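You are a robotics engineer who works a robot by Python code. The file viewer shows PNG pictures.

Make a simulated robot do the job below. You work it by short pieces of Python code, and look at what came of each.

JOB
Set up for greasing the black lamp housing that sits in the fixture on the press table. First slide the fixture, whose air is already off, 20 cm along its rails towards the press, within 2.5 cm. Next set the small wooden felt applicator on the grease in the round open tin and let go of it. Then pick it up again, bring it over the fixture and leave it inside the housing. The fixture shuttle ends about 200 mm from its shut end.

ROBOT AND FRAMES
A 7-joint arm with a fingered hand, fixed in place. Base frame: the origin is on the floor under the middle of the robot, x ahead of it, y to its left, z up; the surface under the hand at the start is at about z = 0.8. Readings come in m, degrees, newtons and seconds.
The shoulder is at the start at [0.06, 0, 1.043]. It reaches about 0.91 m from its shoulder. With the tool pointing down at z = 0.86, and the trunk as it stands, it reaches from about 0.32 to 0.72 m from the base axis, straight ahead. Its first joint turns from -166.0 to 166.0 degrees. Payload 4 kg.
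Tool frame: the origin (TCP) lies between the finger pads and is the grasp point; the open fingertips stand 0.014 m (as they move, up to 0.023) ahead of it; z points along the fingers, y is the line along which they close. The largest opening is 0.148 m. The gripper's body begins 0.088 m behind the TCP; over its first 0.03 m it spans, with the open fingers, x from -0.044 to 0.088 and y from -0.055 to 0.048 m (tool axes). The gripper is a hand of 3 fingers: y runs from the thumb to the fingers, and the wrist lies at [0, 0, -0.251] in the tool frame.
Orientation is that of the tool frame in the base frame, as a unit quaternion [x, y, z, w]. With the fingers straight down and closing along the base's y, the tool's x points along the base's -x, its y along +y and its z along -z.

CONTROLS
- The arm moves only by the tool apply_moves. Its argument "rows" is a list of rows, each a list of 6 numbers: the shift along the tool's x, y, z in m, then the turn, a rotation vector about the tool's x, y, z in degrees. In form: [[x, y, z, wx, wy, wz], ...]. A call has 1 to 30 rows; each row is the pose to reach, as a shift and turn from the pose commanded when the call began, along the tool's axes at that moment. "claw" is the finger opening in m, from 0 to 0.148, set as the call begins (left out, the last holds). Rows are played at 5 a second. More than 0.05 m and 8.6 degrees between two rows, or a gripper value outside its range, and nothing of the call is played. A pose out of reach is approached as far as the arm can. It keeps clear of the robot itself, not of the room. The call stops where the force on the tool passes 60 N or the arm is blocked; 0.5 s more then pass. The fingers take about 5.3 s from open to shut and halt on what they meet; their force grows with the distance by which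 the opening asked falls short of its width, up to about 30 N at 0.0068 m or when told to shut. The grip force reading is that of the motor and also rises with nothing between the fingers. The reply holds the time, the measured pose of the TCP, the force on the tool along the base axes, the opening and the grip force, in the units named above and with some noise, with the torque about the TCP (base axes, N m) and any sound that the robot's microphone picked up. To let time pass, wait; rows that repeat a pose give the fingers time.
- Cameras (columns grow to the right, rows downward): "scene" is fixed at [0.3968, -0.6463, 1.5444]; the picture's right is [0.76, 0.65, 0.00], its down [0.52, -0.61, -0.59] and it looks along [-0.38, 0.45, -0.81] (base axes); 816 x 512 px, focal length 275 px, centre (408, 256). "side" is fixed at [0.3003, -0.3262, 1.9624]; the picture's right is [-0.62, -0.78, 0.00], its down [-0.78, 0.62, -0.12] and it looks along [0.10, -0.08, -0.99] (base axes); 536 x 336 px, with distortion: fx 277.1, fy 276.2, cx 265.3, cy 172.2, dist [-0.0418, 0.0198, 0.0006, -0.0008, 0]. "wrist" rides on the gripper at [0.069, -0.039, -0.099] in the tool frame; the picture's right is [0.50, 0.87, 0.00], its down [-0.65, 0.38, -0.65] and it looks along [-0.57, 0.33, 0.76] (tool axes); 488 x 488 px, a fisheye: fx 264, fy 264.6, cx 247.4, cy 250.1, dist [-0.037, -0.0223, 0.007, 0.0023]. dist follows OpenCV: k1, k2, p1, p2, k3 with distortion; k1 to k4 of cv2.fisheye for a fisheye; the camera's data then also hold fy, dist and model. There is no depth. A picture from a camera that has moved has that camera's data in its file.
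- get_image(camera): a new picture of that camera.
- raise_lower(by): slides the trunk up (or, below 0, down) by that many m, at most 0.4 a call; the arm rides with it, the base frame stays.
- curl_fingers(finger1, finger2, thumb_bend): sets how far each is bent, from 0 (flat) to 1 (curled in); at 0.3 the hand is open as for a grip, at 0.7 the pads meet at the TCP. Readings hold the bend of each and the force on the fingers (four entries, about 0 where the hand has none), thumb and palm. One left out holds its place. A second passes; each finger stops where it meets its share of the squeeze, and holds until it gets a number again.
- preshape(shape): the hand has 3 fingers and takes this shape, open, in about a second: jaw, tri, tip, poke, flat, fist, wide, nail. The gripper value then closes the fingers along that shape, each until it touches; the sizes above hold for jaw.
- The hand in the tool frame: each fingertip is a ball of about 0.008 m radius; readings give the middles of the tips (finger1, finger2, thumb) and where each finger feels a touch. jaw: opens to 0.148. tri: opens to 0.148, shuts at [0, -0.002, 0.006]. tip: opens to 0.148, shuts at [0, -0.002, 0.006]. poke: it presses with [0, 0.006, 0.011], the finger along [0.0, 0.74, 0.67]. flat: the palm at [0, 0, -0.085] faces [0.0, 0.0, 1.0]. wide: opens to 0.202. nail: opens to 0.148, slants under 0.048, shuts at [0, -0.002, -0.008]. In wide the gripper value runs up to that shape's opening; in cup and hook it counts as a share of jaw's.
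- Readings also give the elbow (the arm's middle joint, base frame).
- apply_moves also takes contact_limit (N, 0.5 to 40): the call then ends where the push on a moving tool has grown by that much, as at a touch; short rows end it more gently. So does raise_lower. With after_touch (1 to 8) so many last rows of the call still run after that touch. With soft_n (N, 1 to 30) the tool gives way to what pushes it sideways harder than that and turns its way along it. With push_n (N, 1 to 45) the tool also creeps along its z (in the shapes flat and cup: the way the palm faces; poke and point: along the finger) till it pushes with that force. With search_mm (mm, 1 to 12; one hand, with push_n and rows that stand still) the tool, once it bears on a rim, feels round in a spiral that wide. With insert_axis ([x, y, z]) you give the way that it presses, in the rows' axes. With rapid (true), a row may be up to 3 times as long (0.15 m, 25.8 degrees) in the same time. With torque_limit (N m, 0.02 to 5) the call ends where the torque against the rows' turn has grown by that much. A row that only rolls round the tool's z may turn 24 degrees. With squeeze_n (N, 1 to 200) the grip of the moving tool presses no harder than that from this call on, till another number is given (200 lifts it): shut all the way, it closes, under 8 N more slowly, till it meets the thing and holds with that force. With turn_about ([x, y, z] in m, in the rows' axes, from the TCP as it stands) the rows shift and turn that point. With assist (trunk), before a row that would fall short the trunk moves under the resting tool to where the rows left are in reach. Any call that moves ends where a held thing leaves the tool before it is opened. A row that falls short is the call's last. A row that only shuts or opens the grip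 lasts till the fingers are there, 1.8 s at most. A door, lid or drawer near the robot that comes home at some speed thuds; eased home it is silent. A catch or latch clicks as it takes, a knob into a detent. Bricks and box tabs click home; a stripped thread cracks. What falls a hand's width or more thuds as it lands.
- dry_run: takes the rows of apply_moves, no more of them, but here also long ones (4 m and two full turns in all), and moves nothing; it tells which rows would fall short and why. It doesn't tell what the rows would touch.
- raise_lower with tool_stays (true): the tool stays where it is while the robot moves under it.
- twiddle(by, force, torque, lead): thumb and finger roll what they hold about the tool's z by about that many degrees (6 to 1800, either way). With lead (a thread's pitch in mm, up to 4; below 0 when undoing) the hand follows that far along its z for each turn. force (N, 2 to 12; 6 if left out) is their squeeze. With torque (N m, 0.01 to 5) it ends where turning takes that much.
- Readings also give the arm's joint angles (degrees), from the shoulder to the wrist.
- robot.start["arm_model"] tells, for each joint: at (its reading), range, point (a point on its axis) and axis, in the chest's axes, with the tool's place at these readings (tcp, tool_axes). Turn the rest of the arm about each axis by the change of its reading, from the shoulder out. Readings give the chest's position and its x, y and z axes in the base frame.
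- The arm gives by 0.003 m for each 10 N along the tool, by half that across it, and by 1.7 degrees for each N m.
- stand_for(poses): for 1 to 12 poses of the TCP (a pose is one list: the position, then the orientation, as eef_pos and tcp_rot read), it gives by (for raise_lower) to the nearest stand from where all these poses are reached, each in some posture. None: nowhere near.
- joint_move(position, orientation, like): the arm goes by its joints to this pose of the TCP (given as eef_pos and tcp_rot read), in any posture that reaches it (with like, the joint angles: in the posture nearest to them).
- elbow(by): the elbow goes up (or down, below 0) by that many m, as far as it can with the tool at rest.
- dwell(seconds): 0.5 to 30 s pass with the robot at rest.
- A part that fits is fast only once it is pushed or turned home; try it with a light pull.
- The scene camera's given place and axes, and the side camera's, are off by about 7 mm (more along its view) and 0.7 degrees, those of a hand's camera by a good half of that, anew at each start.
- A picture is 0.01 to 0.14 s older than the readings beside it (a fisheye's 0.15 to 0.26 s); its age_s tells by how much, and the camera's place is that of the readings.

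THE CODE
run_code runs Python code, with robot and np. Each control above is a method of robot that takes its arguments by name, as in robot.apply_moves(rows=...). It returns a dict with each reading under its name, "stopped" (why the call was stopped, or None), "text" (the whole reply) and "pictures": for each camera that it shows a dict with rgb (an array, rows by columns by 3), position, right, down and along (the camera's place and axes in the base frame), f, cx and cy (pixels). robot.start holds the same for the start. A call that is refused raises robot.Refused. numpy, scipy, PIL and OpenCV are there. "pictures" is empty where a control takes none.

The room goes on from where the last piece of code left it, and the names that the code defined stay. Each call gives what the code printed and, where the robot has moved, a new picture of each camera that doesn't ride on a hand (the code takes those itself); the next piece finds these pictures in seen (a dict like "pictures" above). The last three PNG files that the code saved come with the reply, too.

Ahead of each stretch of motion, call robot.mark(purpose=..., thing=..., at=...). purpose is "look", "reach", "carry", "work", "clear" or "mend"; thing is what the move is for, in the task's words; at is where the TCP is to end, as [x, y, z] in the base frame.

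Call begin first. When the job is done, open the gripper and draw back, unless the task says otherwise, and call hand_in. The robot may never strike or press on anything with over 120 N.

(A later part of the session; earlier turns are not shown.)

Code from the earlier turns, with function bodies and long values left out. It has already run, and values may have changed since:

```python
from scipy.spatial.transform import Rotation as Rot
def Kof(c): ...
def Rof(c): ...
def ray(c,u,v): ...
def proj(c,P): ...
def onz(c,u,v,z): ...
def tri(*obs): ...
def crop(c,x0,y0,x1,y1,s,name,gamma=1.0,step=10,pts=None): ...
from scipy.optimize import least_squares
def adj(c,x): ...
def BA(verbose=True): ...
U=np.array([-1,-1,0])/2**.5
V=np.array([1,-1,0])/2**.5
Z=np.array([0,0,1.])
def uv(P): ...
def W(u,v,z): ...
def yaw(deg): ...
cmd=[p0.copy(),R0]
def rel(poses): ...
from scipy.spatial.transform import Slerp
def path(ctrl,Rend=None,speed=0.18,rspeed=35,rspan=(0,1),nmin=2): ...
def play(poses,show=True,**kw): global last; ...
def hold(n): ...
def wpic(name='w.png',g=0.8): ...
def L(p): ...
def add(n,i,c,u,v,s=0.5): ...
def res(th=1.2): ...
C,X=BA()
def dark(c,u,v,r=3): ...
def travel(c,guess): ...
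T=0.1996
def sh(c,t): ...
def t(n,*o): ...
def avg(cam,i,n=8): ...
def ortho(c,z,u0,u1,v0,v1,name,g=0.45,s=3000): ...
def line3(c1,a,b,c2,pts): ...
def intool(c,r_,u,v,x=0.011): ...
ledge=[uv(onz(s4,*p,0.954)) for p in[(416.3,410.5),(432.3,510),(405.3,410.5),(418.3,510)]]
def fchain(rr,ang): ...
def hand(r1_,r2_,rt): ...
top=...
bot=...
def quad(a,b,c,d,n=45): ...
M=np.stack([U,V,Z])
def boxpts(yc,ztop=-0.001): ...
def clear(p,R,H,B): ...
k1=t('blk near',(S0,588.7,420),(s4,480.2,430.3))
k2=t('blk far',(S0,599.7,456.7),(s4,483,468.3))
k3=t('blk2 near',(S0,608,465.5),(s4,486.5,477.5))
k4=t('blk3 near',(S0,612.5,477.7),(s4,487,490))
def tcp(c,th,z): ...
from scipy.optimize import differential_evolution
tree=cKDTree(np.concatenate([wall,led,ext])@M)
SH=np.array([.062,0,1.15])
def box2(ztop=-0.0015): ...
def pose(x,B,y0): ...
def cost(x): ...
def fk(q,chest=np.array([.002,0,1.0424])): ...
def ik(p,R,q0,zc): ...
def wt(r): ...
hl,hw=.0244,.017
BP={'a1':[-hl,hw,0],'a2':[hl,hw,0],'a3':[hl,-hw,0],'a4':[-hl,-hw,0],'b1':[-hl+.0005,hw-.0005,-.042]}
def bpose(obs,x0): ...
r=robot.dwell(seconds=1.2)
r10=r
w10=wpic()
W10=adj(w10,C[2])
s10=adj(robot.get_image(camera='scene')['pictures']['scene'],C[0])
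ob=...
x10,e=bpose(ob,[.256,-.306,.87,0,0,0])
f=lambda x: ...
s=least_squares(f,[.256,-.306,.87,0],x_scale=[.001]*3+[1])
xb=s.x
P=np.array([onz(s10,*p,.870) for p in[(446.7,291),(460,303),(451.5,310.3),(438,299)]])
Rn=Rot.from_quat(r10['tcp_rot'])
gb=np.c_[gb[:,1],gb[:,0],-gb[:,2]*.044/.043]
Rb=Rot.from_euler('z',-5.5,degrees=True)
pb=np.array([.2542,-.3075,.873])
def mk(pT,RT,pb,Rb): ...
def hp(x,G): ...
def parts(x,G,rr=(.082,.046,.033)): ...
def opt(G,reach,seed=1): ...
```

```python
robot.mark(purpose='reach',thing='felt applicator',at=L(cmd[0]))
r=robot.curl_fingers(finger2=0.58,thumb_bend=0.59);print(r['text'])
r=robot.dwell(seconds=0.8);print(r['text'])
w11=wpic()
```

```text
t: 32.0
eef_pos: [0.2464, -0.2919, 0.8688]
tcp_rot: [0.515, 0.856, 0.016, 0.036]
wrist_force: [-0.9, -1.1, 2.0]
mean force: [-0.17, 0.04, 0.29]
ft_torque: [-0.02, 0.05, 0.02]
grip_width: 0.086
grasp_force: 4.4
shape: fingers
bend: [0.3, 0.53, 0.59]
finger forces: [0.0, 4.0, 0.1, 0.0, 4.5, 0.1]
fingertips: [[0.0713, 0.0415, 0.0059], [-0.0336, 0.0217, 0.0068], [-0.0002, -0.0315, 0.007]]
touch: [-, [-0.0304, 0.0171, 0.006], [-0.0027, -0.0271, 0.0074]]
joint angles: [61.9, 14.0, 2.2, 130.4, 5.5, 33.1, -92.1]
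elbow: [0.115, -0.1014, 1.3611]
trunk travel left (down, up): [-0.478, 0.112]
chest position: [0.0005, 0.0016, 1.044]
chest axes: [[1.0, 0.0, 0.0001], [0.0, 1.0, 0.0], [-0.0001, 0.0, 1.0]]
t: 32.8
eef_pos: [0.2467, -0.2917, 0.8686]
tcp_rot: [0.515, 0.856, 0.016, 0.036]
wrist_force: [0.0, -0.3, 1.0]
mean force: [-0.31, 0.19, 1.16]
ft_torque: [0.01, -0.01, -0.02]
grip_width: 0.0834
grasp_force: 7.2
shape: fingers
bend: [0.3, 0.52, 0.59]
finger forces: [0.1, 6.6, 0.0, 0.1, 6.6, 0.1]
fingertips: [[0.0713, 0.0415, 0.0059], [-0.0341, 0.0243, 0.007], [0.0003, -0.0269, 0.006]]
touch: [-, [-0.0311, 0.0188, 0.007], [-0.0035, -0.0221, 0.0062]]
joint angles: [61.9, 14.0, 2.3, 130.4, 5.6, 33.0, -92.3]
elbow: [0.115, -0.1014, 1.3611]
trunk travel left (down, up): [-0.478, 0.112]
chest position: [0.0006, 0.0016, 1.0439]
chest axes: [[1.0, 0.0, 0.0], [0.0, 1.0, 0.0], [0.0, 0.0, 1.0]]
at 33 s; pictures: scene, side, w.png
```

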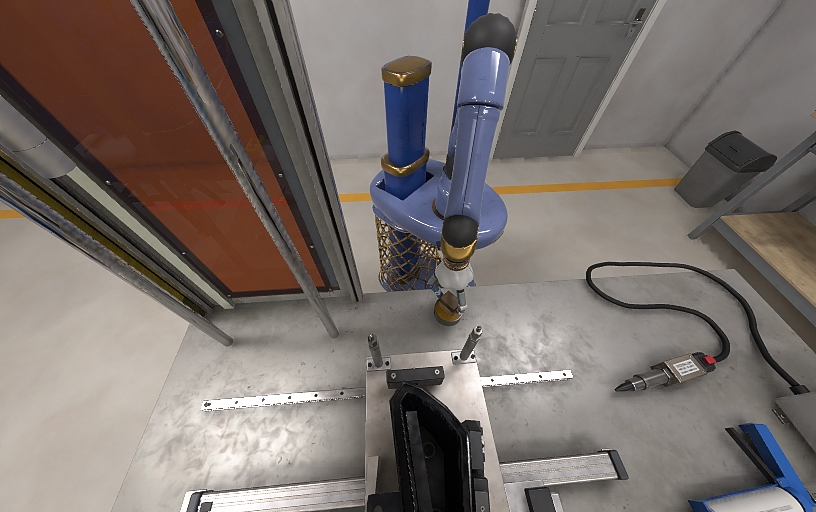

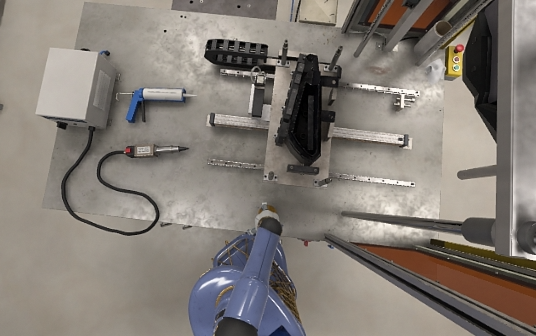

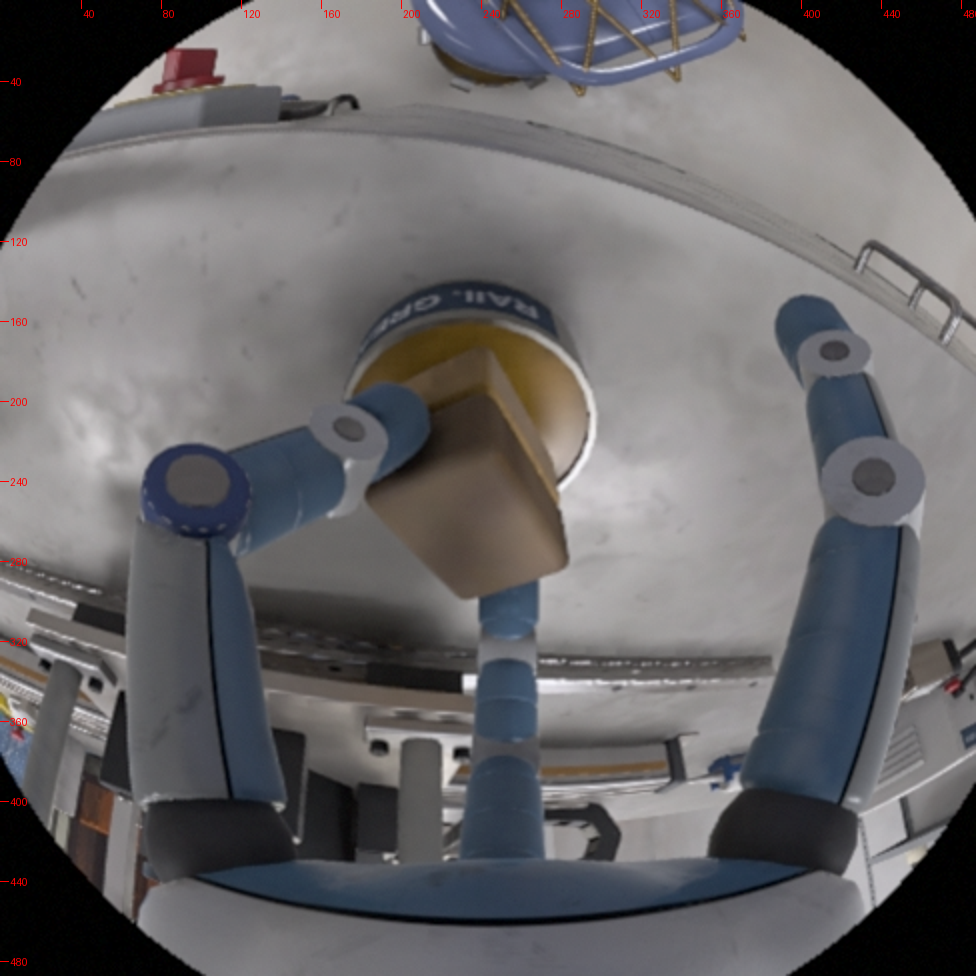

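```python
G=mk(np.array(r10['eef_pos']),Rn,pb,Rb)
xf=np.array([.1282,.743,.938,3,15.5,-1.3])
robot.mark(purpose='carry',thing='felt applicator',at=L(hp(xf,G)[0]))
r=robot.raise_lower(by=0.105);print(r['text'])
cmd[0]=np.array(r['eef_pos']);cmd[1]=Rot.from_quat(r['tcp_rot'])
r12=r;w12=wpic();W12=adj(w12,C[2])
crop(W12,150,130,310,320,6,'a.png',.7)
xa=np.array([.129,.722,1.045,3,15.5,-1.3]);pA,RA,_=hp(xa,G);print(uv(pA),uv(cmd[0]))
ps=path([cmd[0]+Z*.13+.02*U,W(.11,.50,1.17),pA+Z*.08-.03*V,pA],RA,speed=.12,rspan=(.05,.8));print(len(ps))
posts=np.array([W(u_,.545,z) for u_ in(.031,.228) for z in np.arange(.88,1.055,.003)])
P,rad=hand(.082,.043,.028)
for p,R in ps: print(uv(p),(np.linalg.norm((R.apply(P)+p)[:,None]-posts[None],axis=2)-rad[:,None]-.012).min().round(3),uv(p+R.apply([0,0,-.251])))
print(robot.dry_run(rows=rel(ps+[hp(xf,G)[:2]]))['text'])
```

```text
t: 34.6
eef_pos: [0.2479, -0.2915, 0.9739]
tcp_rot: [0.515, 0.856, 0.016, 0.035]
wrist_force: [0.2, -0.5, -0.2]
ft_torque: [-0.01, 0.01, 0.0]
grip_width: 0.0833
grasp_force: 6.7
shape: fingers
bend: [0.3, 0.52, 0.59]
finger forces: [0.1, 6.5, 0.0, 0.0, 6.6, 0.1]
fingertips: [[0.0713, 0.0415, 0.0059], [-0.0341, 0.0243, 0.007], [0.0004, -0.0267, 0.0052]]
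touch: [-, [-0.0314, 0.0195, 0.0076], [-0.0032, -0.0216, 0.0059]]
joint angles: [62.2, 14.0, 2.5, 130.5, 5.5, 32.9, -92.2]
elbow: [0.1148, -0.1017, 1.466]
trunk travel left (down, up): [-0.583, 0.007]
chest position: [0.0008, 0.0011, 1.1488]
chest axes: [[1.0, 0.0, 0.0], [0.0, 1.0, -0.0001], [0.0, 0.0001, 1.0]]
[0.1141 0.7079 1.0588] [0.0308 0.3814 0.9739]
25
[0.0312 0.3814 0.9762] 0.083 [0.0432 0.3663 1.2264]
[0.0322 0.3816 0.9824] 0.083 [0.0442 0.3665 1.2327]
[0.0341 0.3824 0.9926] 0.082 [0.0461 0.3673 1.2429]
[0.037  0.3845 1.0066] 0.08 [0.0493 0.3669 1.2567]
[0.0414 0.3889 1.024 ] 0.079 [0.0538 0.3672 1.2738]
[0.0473 0.3971 1.044 ] 0.078 [0.0597 0.3704 1.2932]
[0.054  0.4088 1.063 ] 0.075 [0.0662 0.3768 1.3117]
[0.0609 0.4233 1.0799] 0.067 [0.0728 0.3862 1.3278]
[0.0679 0.4403 1.0942] 0.063 [0.0791 0.398  1.3414]
[0.0746 0.4592 1.1061] 0.063 [0.085  0.4118 1.3524]
[0.081  0.4796 1.1154] 0.067 [0.0902 0.4272 1.3607]
[0.0869 0.5011 1.1223] 0.075 [0.0948 0.4437 1.3666]
[0.0922 0.5233 1.1269] 0.06 [0.0985 0.4611 1.37  ]
[0.097  0.546  1.1293] 0.049 [0.1015 0.479  1.3712]
[0.1011 0.569  1.1296] 0.046 [0.1037 0.4973 1.3701]
[0.1047 0.5919 1.1277] 0.051 [0.1051 0.5157 1.3668]
[0.1077 0.6147 1.1235] 0.063 [0.1057 0.534  1.3612]
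[0.1102 0.637  1.1171] 0.08 [0.1055 0.552  1.3532]
[0.112  0.6583 1.1079] 0.096 [0.1068 0.5724 1.3437]
[0.1132 0.6771 1.0966] 0.108 [0.108  0.5912 1.3323]
[0.1138 0.6908 1.0849] 0.111 [0.1086 0.6049 1.3207]
[0.114  0.6997 1.0742] 0.112 [0.1088 0.6138 1.31  ]
[0.1141 0.7049 1.0658] 0.113 [0.1089 0.619  1.3015]
[0.1141 0.7073 1.0605] 0.114 [0.1089 0.6214 1.2963]
[0.1141 0.7079 1.0588] 0.114 [0.1089 0.6221 1.2946]
every row is in reach
fingertips at the last pose, as now bent (base frame): [[0.488, -0.534, 0.943], [0.454, -0.633, 0.96], [0.41, -0.594, 0.941]]
at 35 s; pictures: scene, side, w.png, a.png
```

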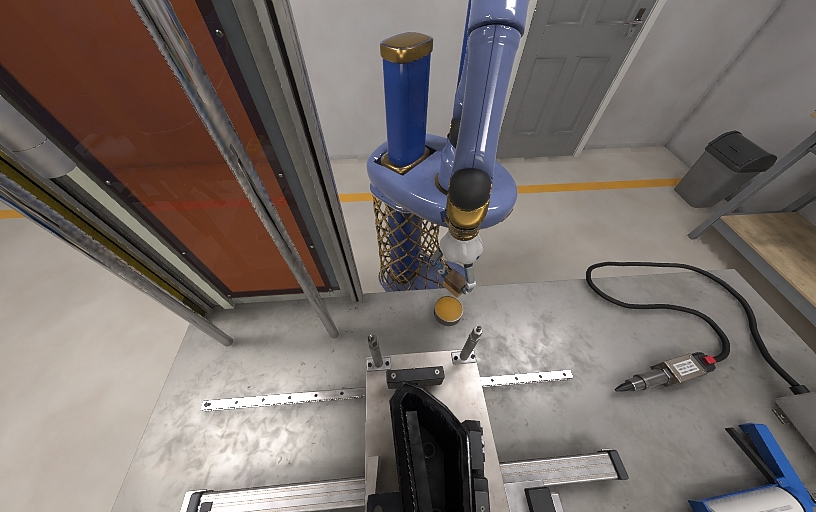

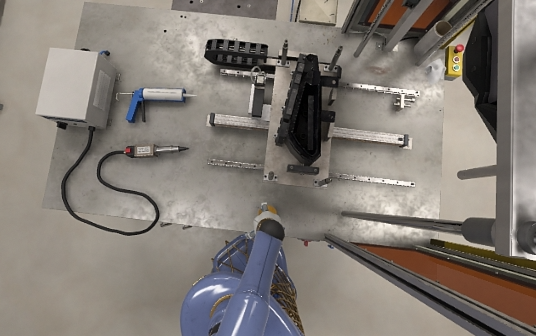

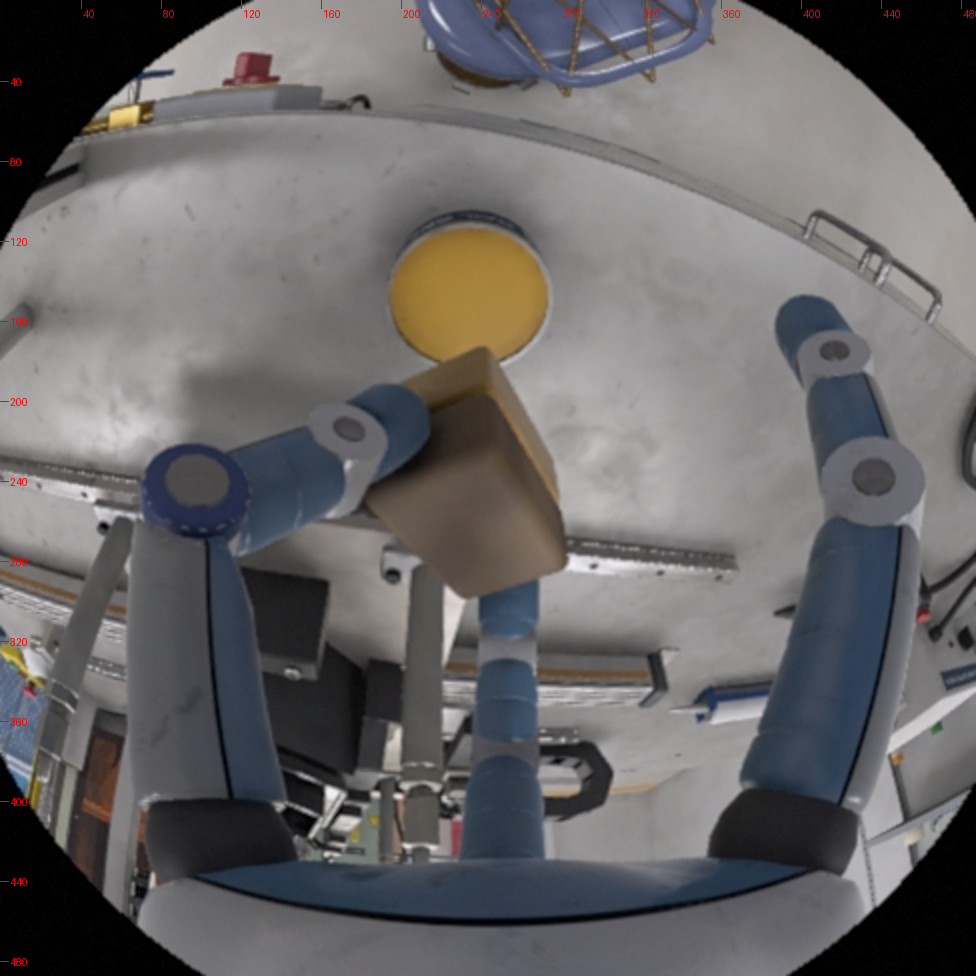

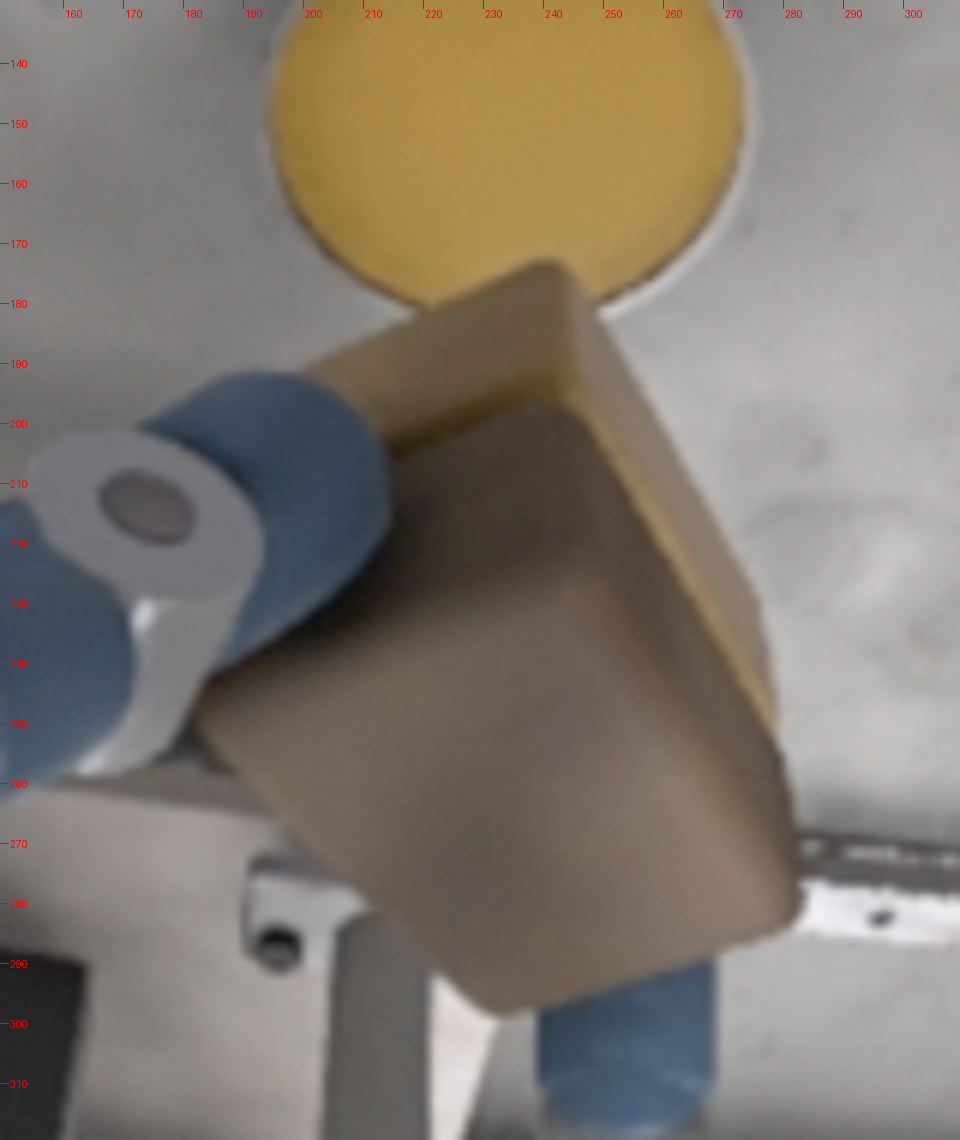

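```python
r=play(ps)
r13=r;w13=wpic('w.png',.55);W13=adj(w13,C[2])
s13=avg('scene',0,4);d13=avg('side',1,4)
crop(s13,370,350,530,512,7,'a.png',.55,pts=np.r_[wt(r),top@M])
crop(W13,60,60,440,330,4,'b.png',.5,step=20,pts=np.r_[top@M,bot@M,np.array(ledge)@M,[k1,k2,k3,k4]])
```

```text
t: 40.0
eef_pos: [0.42, -0.5813, 1.0593]
tcp_rot: [0.747, 0.642, 0.005, 0.174]
wrist_force: [-1.1, -0.4, 0.0]
ft_torque: [-0.01, -0.02, 0.0]
grip_width: 0.0833
grasp_force: 6.8
shape: fingers
bend: [0.3, 0.51, 0.59]
finger forces: [0.0, 6.5, 0.1, 0.0, 6.5, 0.0]
fingertips: [[0.0713, 0.0415, 0.0059], [-0.0341, 0.0243, 0.007], [0.0004, -0.0267, 0.0052]]
touch: [-, [-0.0307, 0.0192, 0.007], [-0.0039, -0.0217, 0.0062]]
joint angles: [57.7, 48.8, -4.5, 56.1, 9.3, 55.7, -55.4]
elbow: [0.2081, -0.2362, 1.3412]
joints allow a turn about the tool's z of: [250.0, -130.0]
trunk travel left (down, up): [-0.583, 0.007]
chest position: [0.0008, 0.0008, 1.1488]
chest axes: [[1.0, 0.0, 0.0], [0.0, 1.0, 0.0001], [0.0, -0.0001, 1.0]]
at 40 s; pictures: scene, side, w.png, a.png, b.png
```

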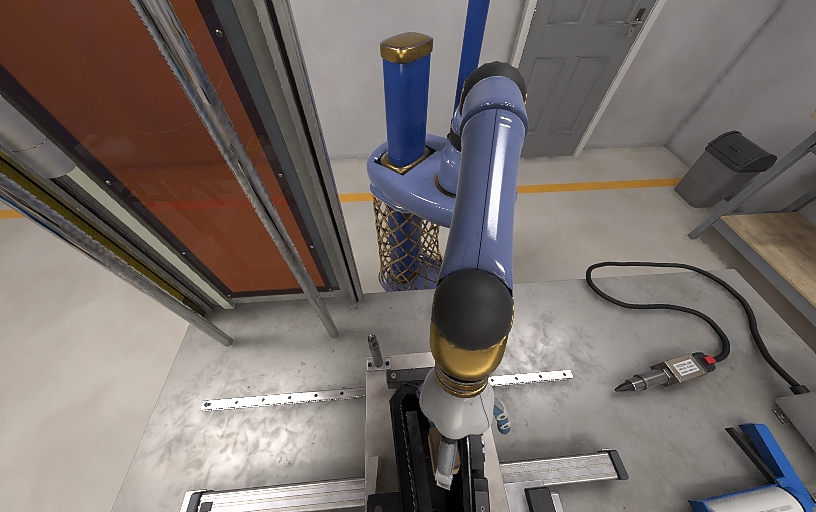

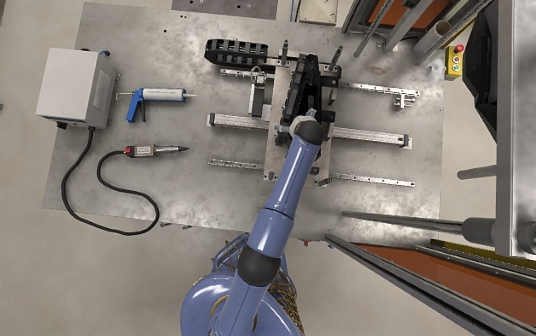

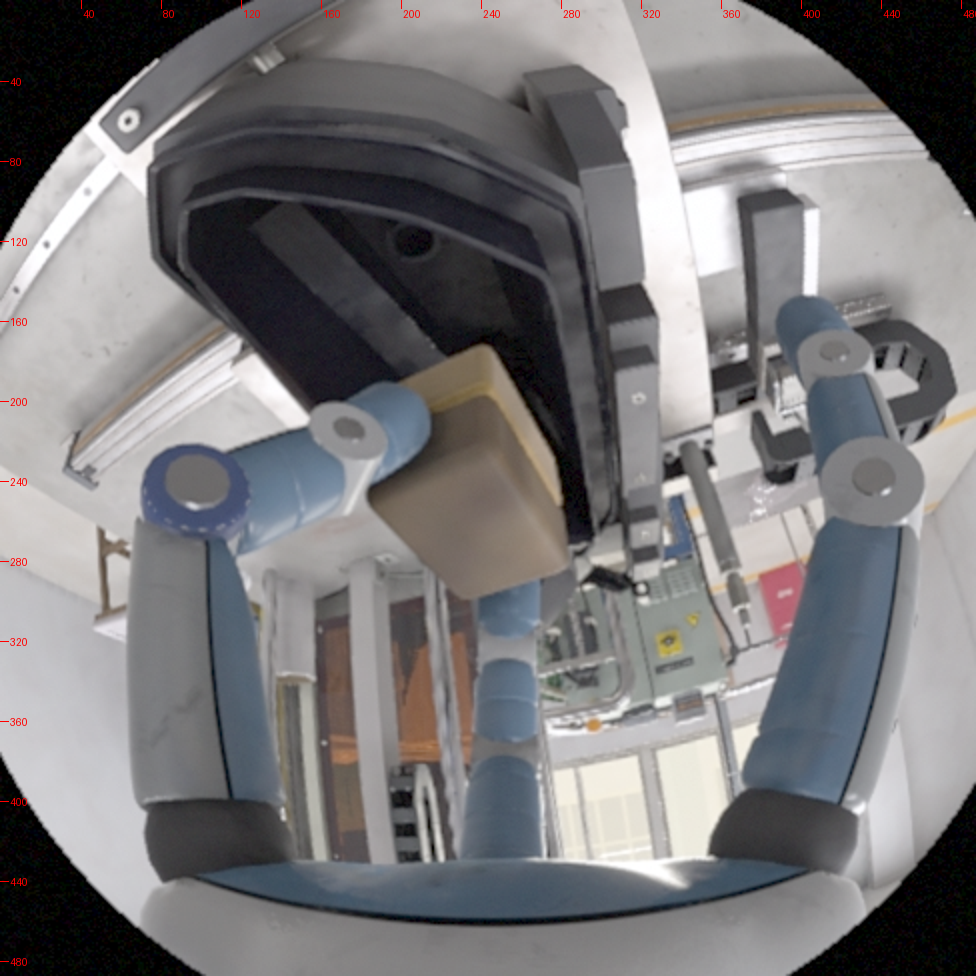

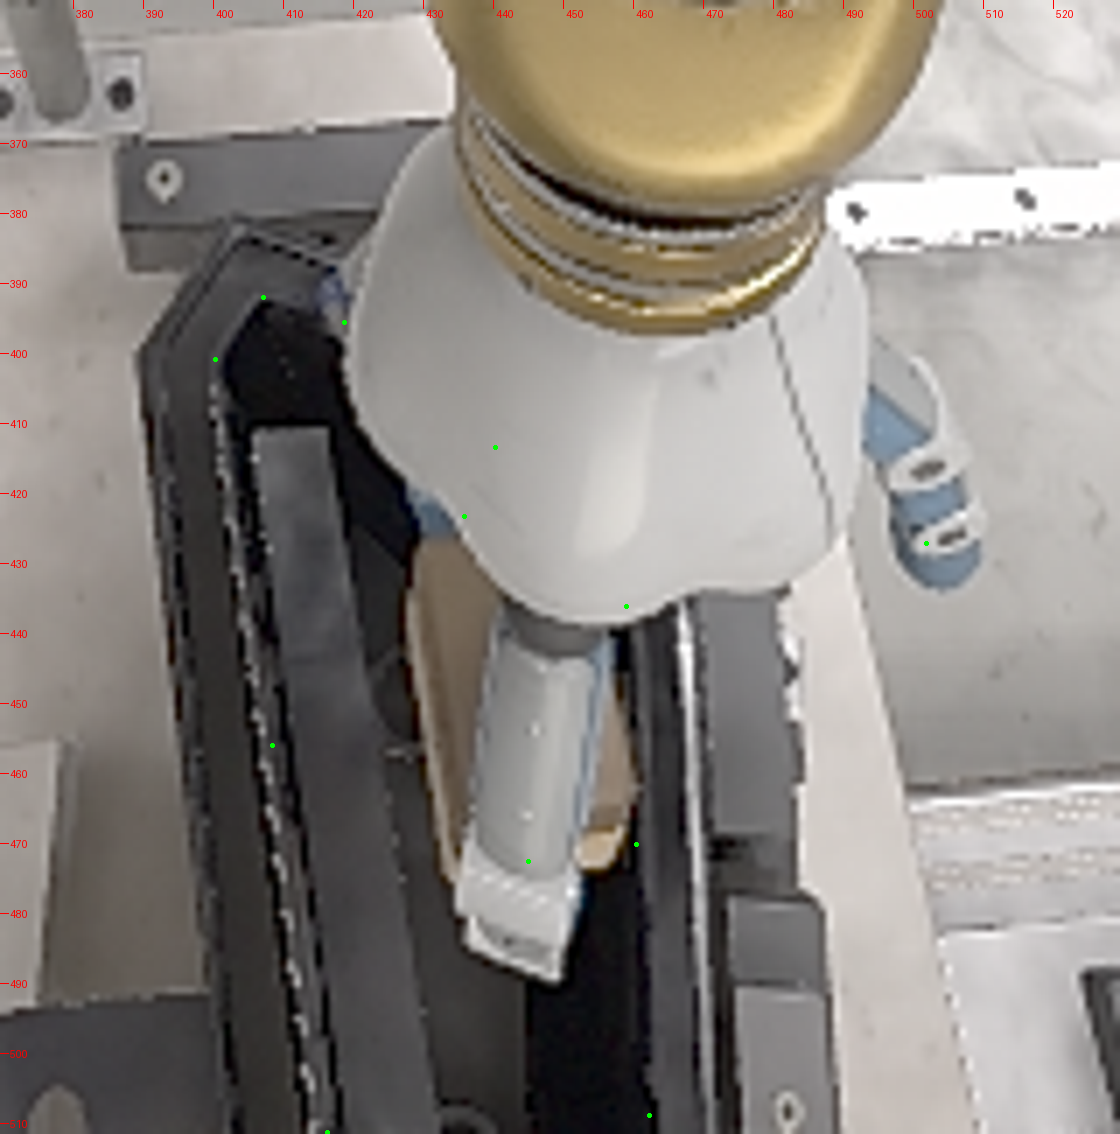

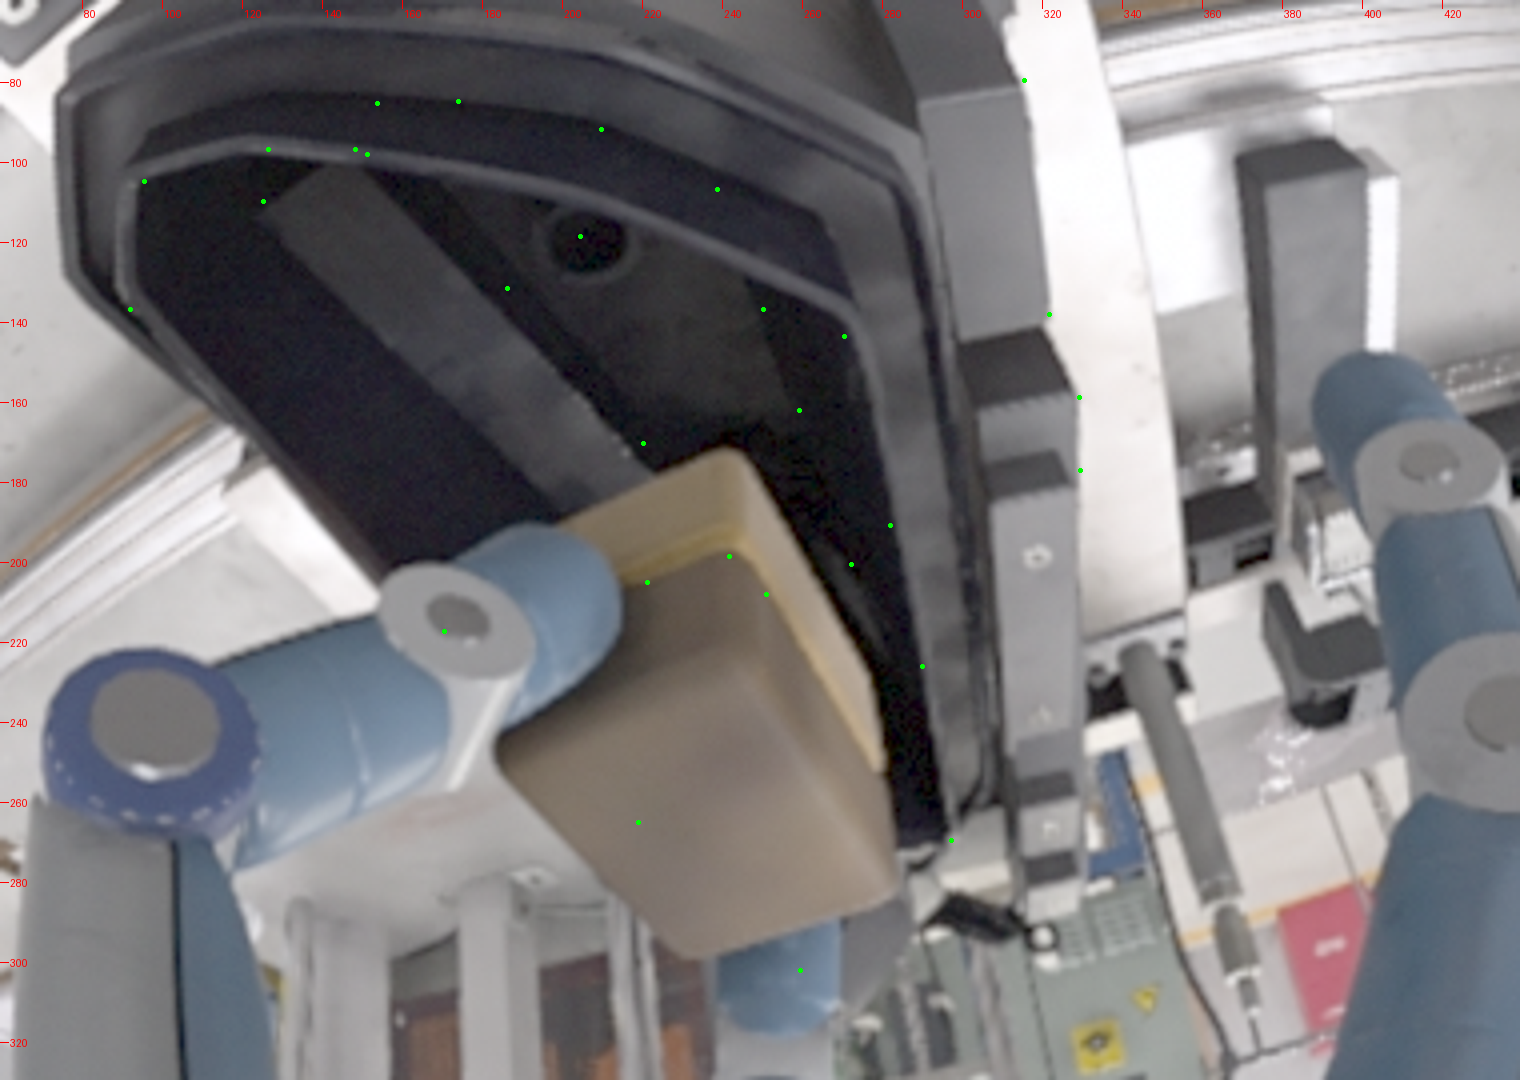

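```python
feat=[(k1,(313,81)),(k2,(320.5,141)),(k3,(327,160)),(k4,(327,182)),(W(.0701,.7954,.9835),(318.7,198.3)),(np.array(ledge[2])@M,(124.5,113)),(W(.1371,.7177,.9216),(206,120.5)),(W(.1689,.6304,.9874),(92.5,103)),(X['blk1']+T*U,(63.5,60))]
for P_,p_ in feat: print(uv(P_),proj(W13,P_)[0]-p_)
s=least_squares(lambda d:np.concatenate([proj(W13,P_+d)[0]-p_ for P_,p_ in feat]),np.zeros(3),x_scale=.001);dH=s.x;print('housing offset',uv(dH),s.fun)
ob=[(W13,'a1',(245,221)),(W13,'a2',(285.5,283)),(W13,'a3',(232,301)),(W13,'a4',(181.5,247)),(W13,'b1',(243,170.5))]
x13,e=bpose(ob,[.42,-.6,1.06,0,-15,-42]);print(x13,e,uv(x13[:3]))
R13=Rot.from_euler('xyz',x13[3:],degrees=True)
print('tips in block',R13.inv().apply(wt(r13)-x13[:3]), 'centre',uv(x13[:3]+R13.apply([0,0,-.022])))
cor=np.array([[a*hl,b*hw,c] for a in(-1,1) for b in(-1,1) for c in(0,-.021,-.044)])
crop(s13,410,400,480,490,12,'a.png',.6,pts=R13.apply(cor)+x13[:3]-dH)
crop(W13,150,140,310,320,6,'b.png',.7,pts=R13.apply(cor)+x13[:3])
```

```text
[0.0439 0.6977 0.9563] [ 2.7087 -1.3517]
[0.0525 0.7507 0.96  ] [ 1.2861 -2.7875]
[0.0528 0.7622 0.9742] [ 2.4711 -1.1655]
[0.0571 0.7768 0.9803] [ 2.6923 -4.9436]
[0.0701 0.7954 0.9835] [ 1.3132 -0.8389]
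[0.1743 0.6569 0.954 ] [ 0.7761 -3.0447]
[0.1371 0.7177 0.9216] [1.9958 0.2717]
[0.1689 0.6304 0.9874] [1.4325 0.3391]
[0.1947 0.5882 0.9349] [1.6226 0.177 ]
housing offset [0.0017 0.0004 0.0004] [ 0.8606 -0.1711 -0.3544 -1.6169  0.81    0.0354  1.064  -3.7589 -0.2564
  0.3027 -0.7706 -1.2909  0.5012  1.5586 -0.3179  2.5988  0.261   1.9923]
[  0.4188  -0.5941   1.0682  -0.9423 -14.4585 -41.6073] 1.5675128049672367 [0.124  0.7162 1.0682]
tips in block [[-0.0132  0.0928 -0.0144]
 [ 0.0299 -0.0048 -0.0095]
 [-0.0315 -0.0039 -0.0136]] centre [0.124  0.7217 1.0469]
at 40 s; pictures: a.png, b.png
```

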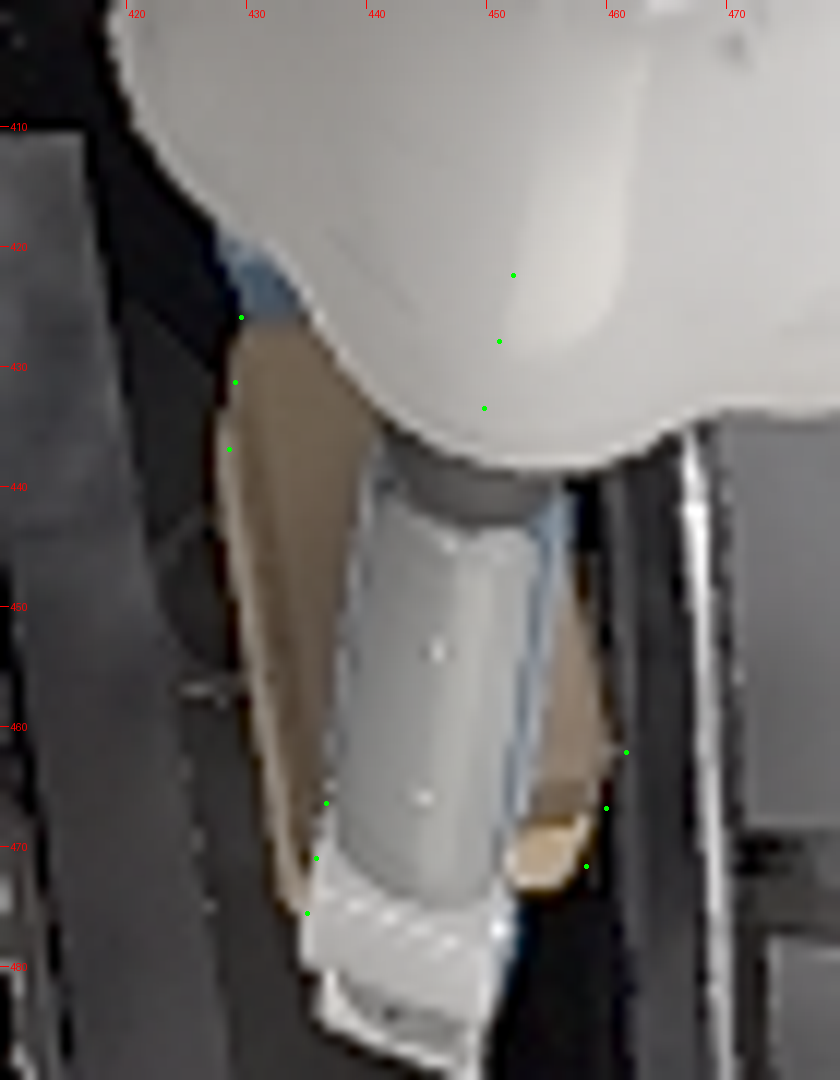

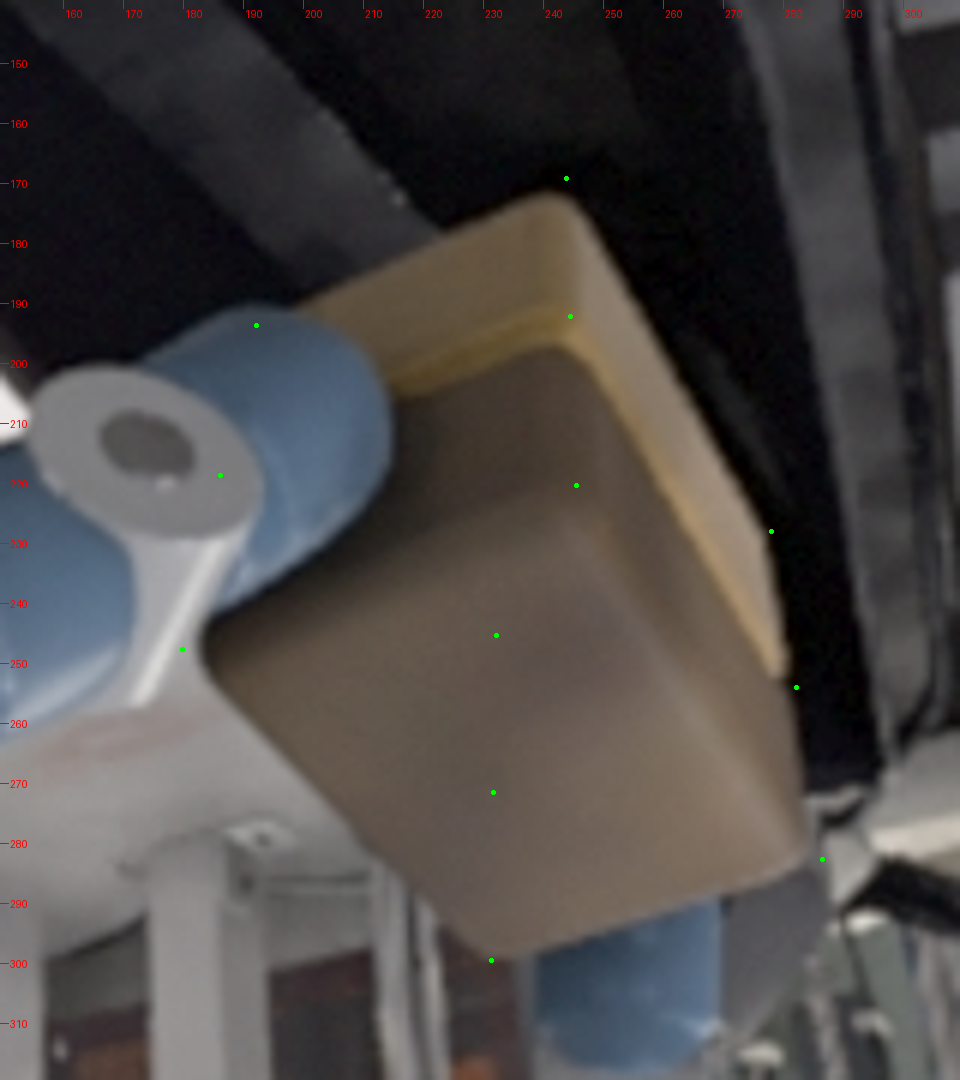

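```python
g=boxpts(0,0);gb=np.c_[g[:,1],g[:,0],-g[:,2]*.044/.043]
Rm=Rot.from_quat(r13['tcp_rot']);pm=np.array(r13['eef_pos'])
G=mk(pm-.001*U,Rm,x13[:3]-.0007*U,R13)
for reach in(.622,.63): xo=opt(G,reach)
print(onz(W13,190,127,.907)@U, onz(W13,190,127,.935)@U)
for x in ([.128,.735,1.0,3,15,-3.5],[.128,.741,.975,3,15,-3.5],[.128,.744,.955,3,15,-3.5],[.1285,.745,.945,3,15,-3.5],[.1288,.745,.936,3,15,-3.5]):
    print(x,parts(np.array(x),G,(.082,.042,.027)),parts(np.array(x),G,(.082,.052,.034))[:3])
```

```text
[ 0.1274  0.7397  0.9498  0.3463 16.7446  2.3188] [0.0035 0.0111 0.0032 0.0008 0.001  0.001  0.9212 0.6119] [-0.021   0.3783 -0.9255]
[ 0.1274  0.737   0.9477  0.2651 12.6865  1.3442] [0.003  0.0077 0.0032 0.001  0.001  0.001  0.9206 0.6254] [-0.0039  0.3118 -0.9501]
0.15920293248899772 0.1493377288732895
[0.128, 0.735, 1.0, 3, 15, -3.5] [0.0314 0.0288 0.0199 1.     0.0116 0.0097 0.9714 0.6141] [0.0314 0.0243 0.0193]
[0.128, 0.741, 0.975, 3, 15, -3.5] [0.0104 0.025  0.0132 0.0003 0.0066 0.0005 0.9464 0.6164] [0.0104 0.0217 0.0128]
[0.128, 0.744, 0.955, 3, 15, -3.5] [ 0.0028  0.0162  0.0077 -0.0009  0.0028  0.0004  0.9264  0.6174] [0.0028 0.018  0.0039]
[0.1285, 0.745, 0.945, 3, 15, -3.5] [ 0.0003  0.0074  0.0047 -0.0015  0.0014  0.0001  0.9164  0.6177] [0.0003 0.0082 0.0013]
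[0.1288, 0.745, 0.936, 3, 15, -3.5] [-0.0026  0.002   0.0019 -0.0018  0.0002  0.0002  0.9074  0.6172] [-0.0026 -0.     -0.0012]
at 40 s; pictures: none, as the robot has not moved
```

```python
for u_,v_,yw,rl in((.1272,.742,1.5,1),(.127,.745,1,0),(.1265,.745,1,-1),(.127,.745,0,0)):
    for z in(.97,.95,.943,.936):
        x=np.array([u_,v_,z,yw,14.5,rl]);print(x,parts(x,G,(.082,.042,.027)),parts(x,G,(.082,.052,.034))[1:3])
x=np.array([.127,.745,.936,1,14.5,0]);p,R,_=hp(x,G)
for P,q in(fchain(.082,np.radians(30)),fchain(.042,np.radians(150)),fchain(.027,np.radians(-90))):
    d,i=tree.query(R.apply(P)+p);j=np.argmin(d-q);print(j,uv(R.apply(P[j])+p),uv(tree.data[i[j]]))
print(robot.dry_run(rows=rel([(p,R)]))['text'])
```

```text
[ 0.1272  0.742   0.97    1.5    14.5     1.    ] [0.0132 0.0203 0.0129 0.0011 0.0039 0.0013 0.9424 0.6238] [0.0175 0.0112]
[ 0.1272  0.742   0.95    1.5    14.5     1.    ] [0.0035 0.0107 0.0069 0.0011 0.0004 0.0006 0.9224 0.6219] [0.0117 0.0033]
[ 0.1272  0.742   0.943   1.5    14.5     1.    ] [ 0.0015  0.0052  0.0046  0.0011 -0.0008  0.0003  0.9154  0.6214] [0.005  0.0013]
[ 0.1272  0.742   0.936   1.5    14.5     1.    ] [-0.0006  0.0019  0.0019  0.0011 -0.002   0.0006  0.9084  0.621 ] [-0.0011 -0.001 ]
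[ 0.127  0.745  0.97   1.    14.5    0.   ] [0.0127 0.0207 0.0135 0.0005 0.0039 0.0009 0.9425 0.6256] [0.0179 0.0116]
[ 0.127  0.745  0.95   1.    14.5    0.   ] [0.0042 0.0108 0.0075 0.0005 0.0004 0.0004 0.9225 0.6237] [0.0118 0.004 ]
[ 0.127  0.745  0.943  1.    14.5    0.   ] [ 0.0024  0.0052  0.0054  0.0005 -0.0008  0.0004  0.9155  0.6232] [0.0051 0.0021]
[ 0.127  0.745  0.936  1.    14.5    0.   ] [ 0.0005  0.0018  0.0029  0.0005 -0.002   0.0002  0.9085  0.6228] [-0.001  0.   ]
[ 0.1265  0.745   0.97    1.     14.5    -1.    ] [0.012  0.022  0.0125 0.0009 0.0037 0.001  0.9423 0.6244] [0.0192 0.012 ]
[ 0.1265  0.745   0.95    1.     14.5    -1.    ] [0.0047 0.0113 0.0067 0.0006 0.0002 0.0003 0.9223 0.6225] [0.0122 0.0048]
[ 0.1265  0.745   0.943   1.     14.5    -1.    ] [ 0.0029  0.0059  0.0049  0.0006 -0.001   0.0004  0.9153  0.622 ] [0.0056 0.0031]
[ 0.1265  0.745   0.936   1.     14.5    -1.    ] [ 0.001   0.0026  0.0031  0.0006 -0.0022  0.0003  0.9083  0.6216] [-0.0004  0.0012]
[ 0.127  0.745  0.97   0.    14.5    0.   ] [0.0132 0.0201 0.0125 0.0001 0.0043 0.0007 0.9426 0.6257] [0.0172 0.012 ]
[ 0.127  0.745  0.95   0.    14.5    0.   ] [0.0048 0.0105 0.0068 0.0001 0.0008 0.0004 0.9226 0.6238] [0.0116 0.0047]
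[ 0.127  0.745  0.943  0.    14.5    0.   ] [ 0.0029  0.0049  0.005   0.0001 -0.0004  0.0004  0.9156  0.6233] [0.0049 0.0029]
[ 0.127  0.745  0.936  0.    14.5    0.   ] [ 0.0011  0.0013  0.0032  0.0001 -0.0016  0.0003  0.9086  0.6229] [-0.0015  0.0008]
8 [0.0373 0.7207 0.9616] [0.0474 0.7194 0.9578]
0 [0.1347 0.7692 0.9562] [0.1443 0.7697 0.954 ]
11 [0.1386 0.692  0.9599] [0.151  0.6922 0.954 ]
every row is in reach
fingertips at the last pose, as now bent (base frame): [[0.49, -0.54, 0.941], [0.452, -0.638, 0.957], [0.41, -0.597, 0.937]]
at 40 s; pictures: scene, side
```

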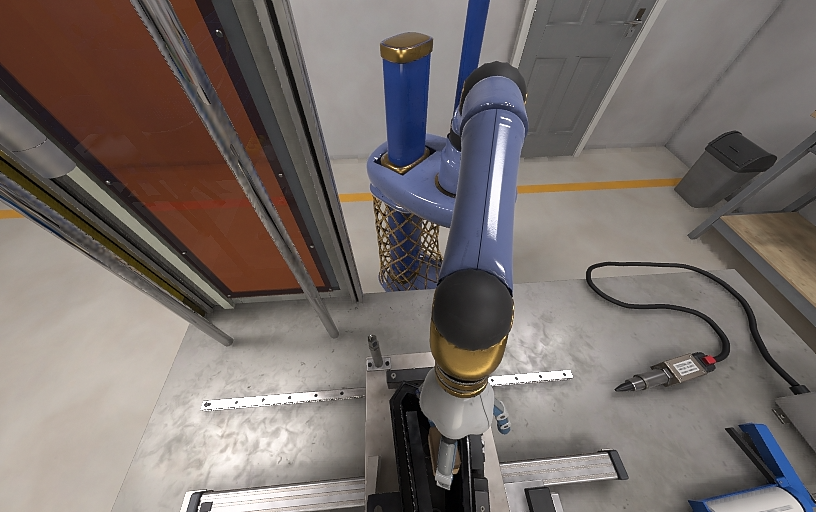

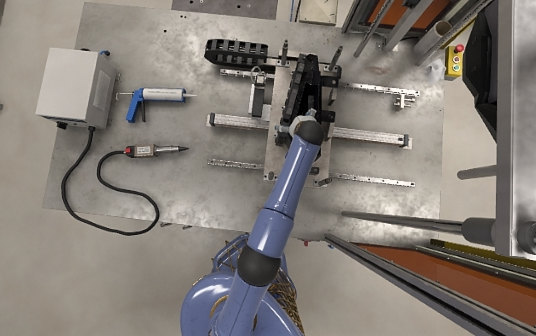

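```python
corr=.001*U+(cmd[0]-pm)
def cp(x): p,R,_=hp(np.array(x),G); return p+corr,R
pS,RS=cp([.1252,.741,.985,1,14.5,-1])
sl=Slerp([0,1],Rot.concatenate([cmd[1],RS]))
ps=[(cmd[0]+(pS-cmd[0])*a,sl(a)) for a in np.linspace(0,1,14)[1:]]
ps+=[cp([np.interp(z,[.945,.97],[.1266,.1252]),np.interp(z,[.96,.985],[.745,.741]),z,1,14.5,-1]) for z in(.981,.977,.973,.969,.965,.961,.957,.953,.950,.947,.944,.941,.938,.936)]
robot.mark(purpose='carry',thing='felt applicator',at=L(ps[-1][0]))
r=play(ps,contact_limit=2.0)
def blk(r):
    R=Rot.from_quat(r['tcp_rot'])*G[1].inv();p=np.array(r['eef_pos'])-.001*U-R.apply(G[0]);return uv(p+R.apply([0,0,-.022])),(R.apply(gb)+p)[:,2].min()
print(blk(r))
r14=r;w14=wpic('w.png',.55);s14=avg('scene',0,4)
crop(s14,380,370,510,512,8,'a.png',.55)
```

```text
t: 45.4
eef_pos: [0.436, -0.6002, 0.9618]
tcp_rot: [0.759, 0.626, -0.003, 0.176]
wrist_force: [1.0, 0.9, -0.5]
ft_torque: [0.0, 0.04, 0.01]
grip_width: 0.0828
grasp_force: 5.7
shape: fingers
bend: [0.3, 0.51, 0.59]
finger forces: [0.1, 5.9, 0.0, 0.1, 6.1, 0.0]
fingertips: [[0.0713, 0.0415, 0.0059], [-0.0352, 0.0249, 0.0067], [0.0006, -0.0262, 0.0052]]
touch: [-, [-0.0322, 0.0199, 0.0078], [-0.0026, -0.0211, 0.0059]]
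joint angles: [56.7, 59.7, -5.0, 52.9, 9.3, 47.6, -52.6]
elbow: [0.2251, -0.2595, 1.2858]
joints allow a turn about the tool's z of: [240.0, -140.0]
trunk travel left (down, up): [-0.584, 0.006]
chest position: [0.0009, 0.0009, 1.1487]
chest axes: [[1.0, 0.0, -0.0001], [0.0, 1.0, 0.0001], [0.0001, -0.0001, 1.0]]
stopped in row 25: the force on the tool changed by as much as was asked; the commanded pose now lies on the row's line, as far along as the tool got
(array([0.1261, 0.746 , 0.9495]), np.float64(0.9216752702779639))
at 45 s; pictures: scene, side, w.png, a.png
```

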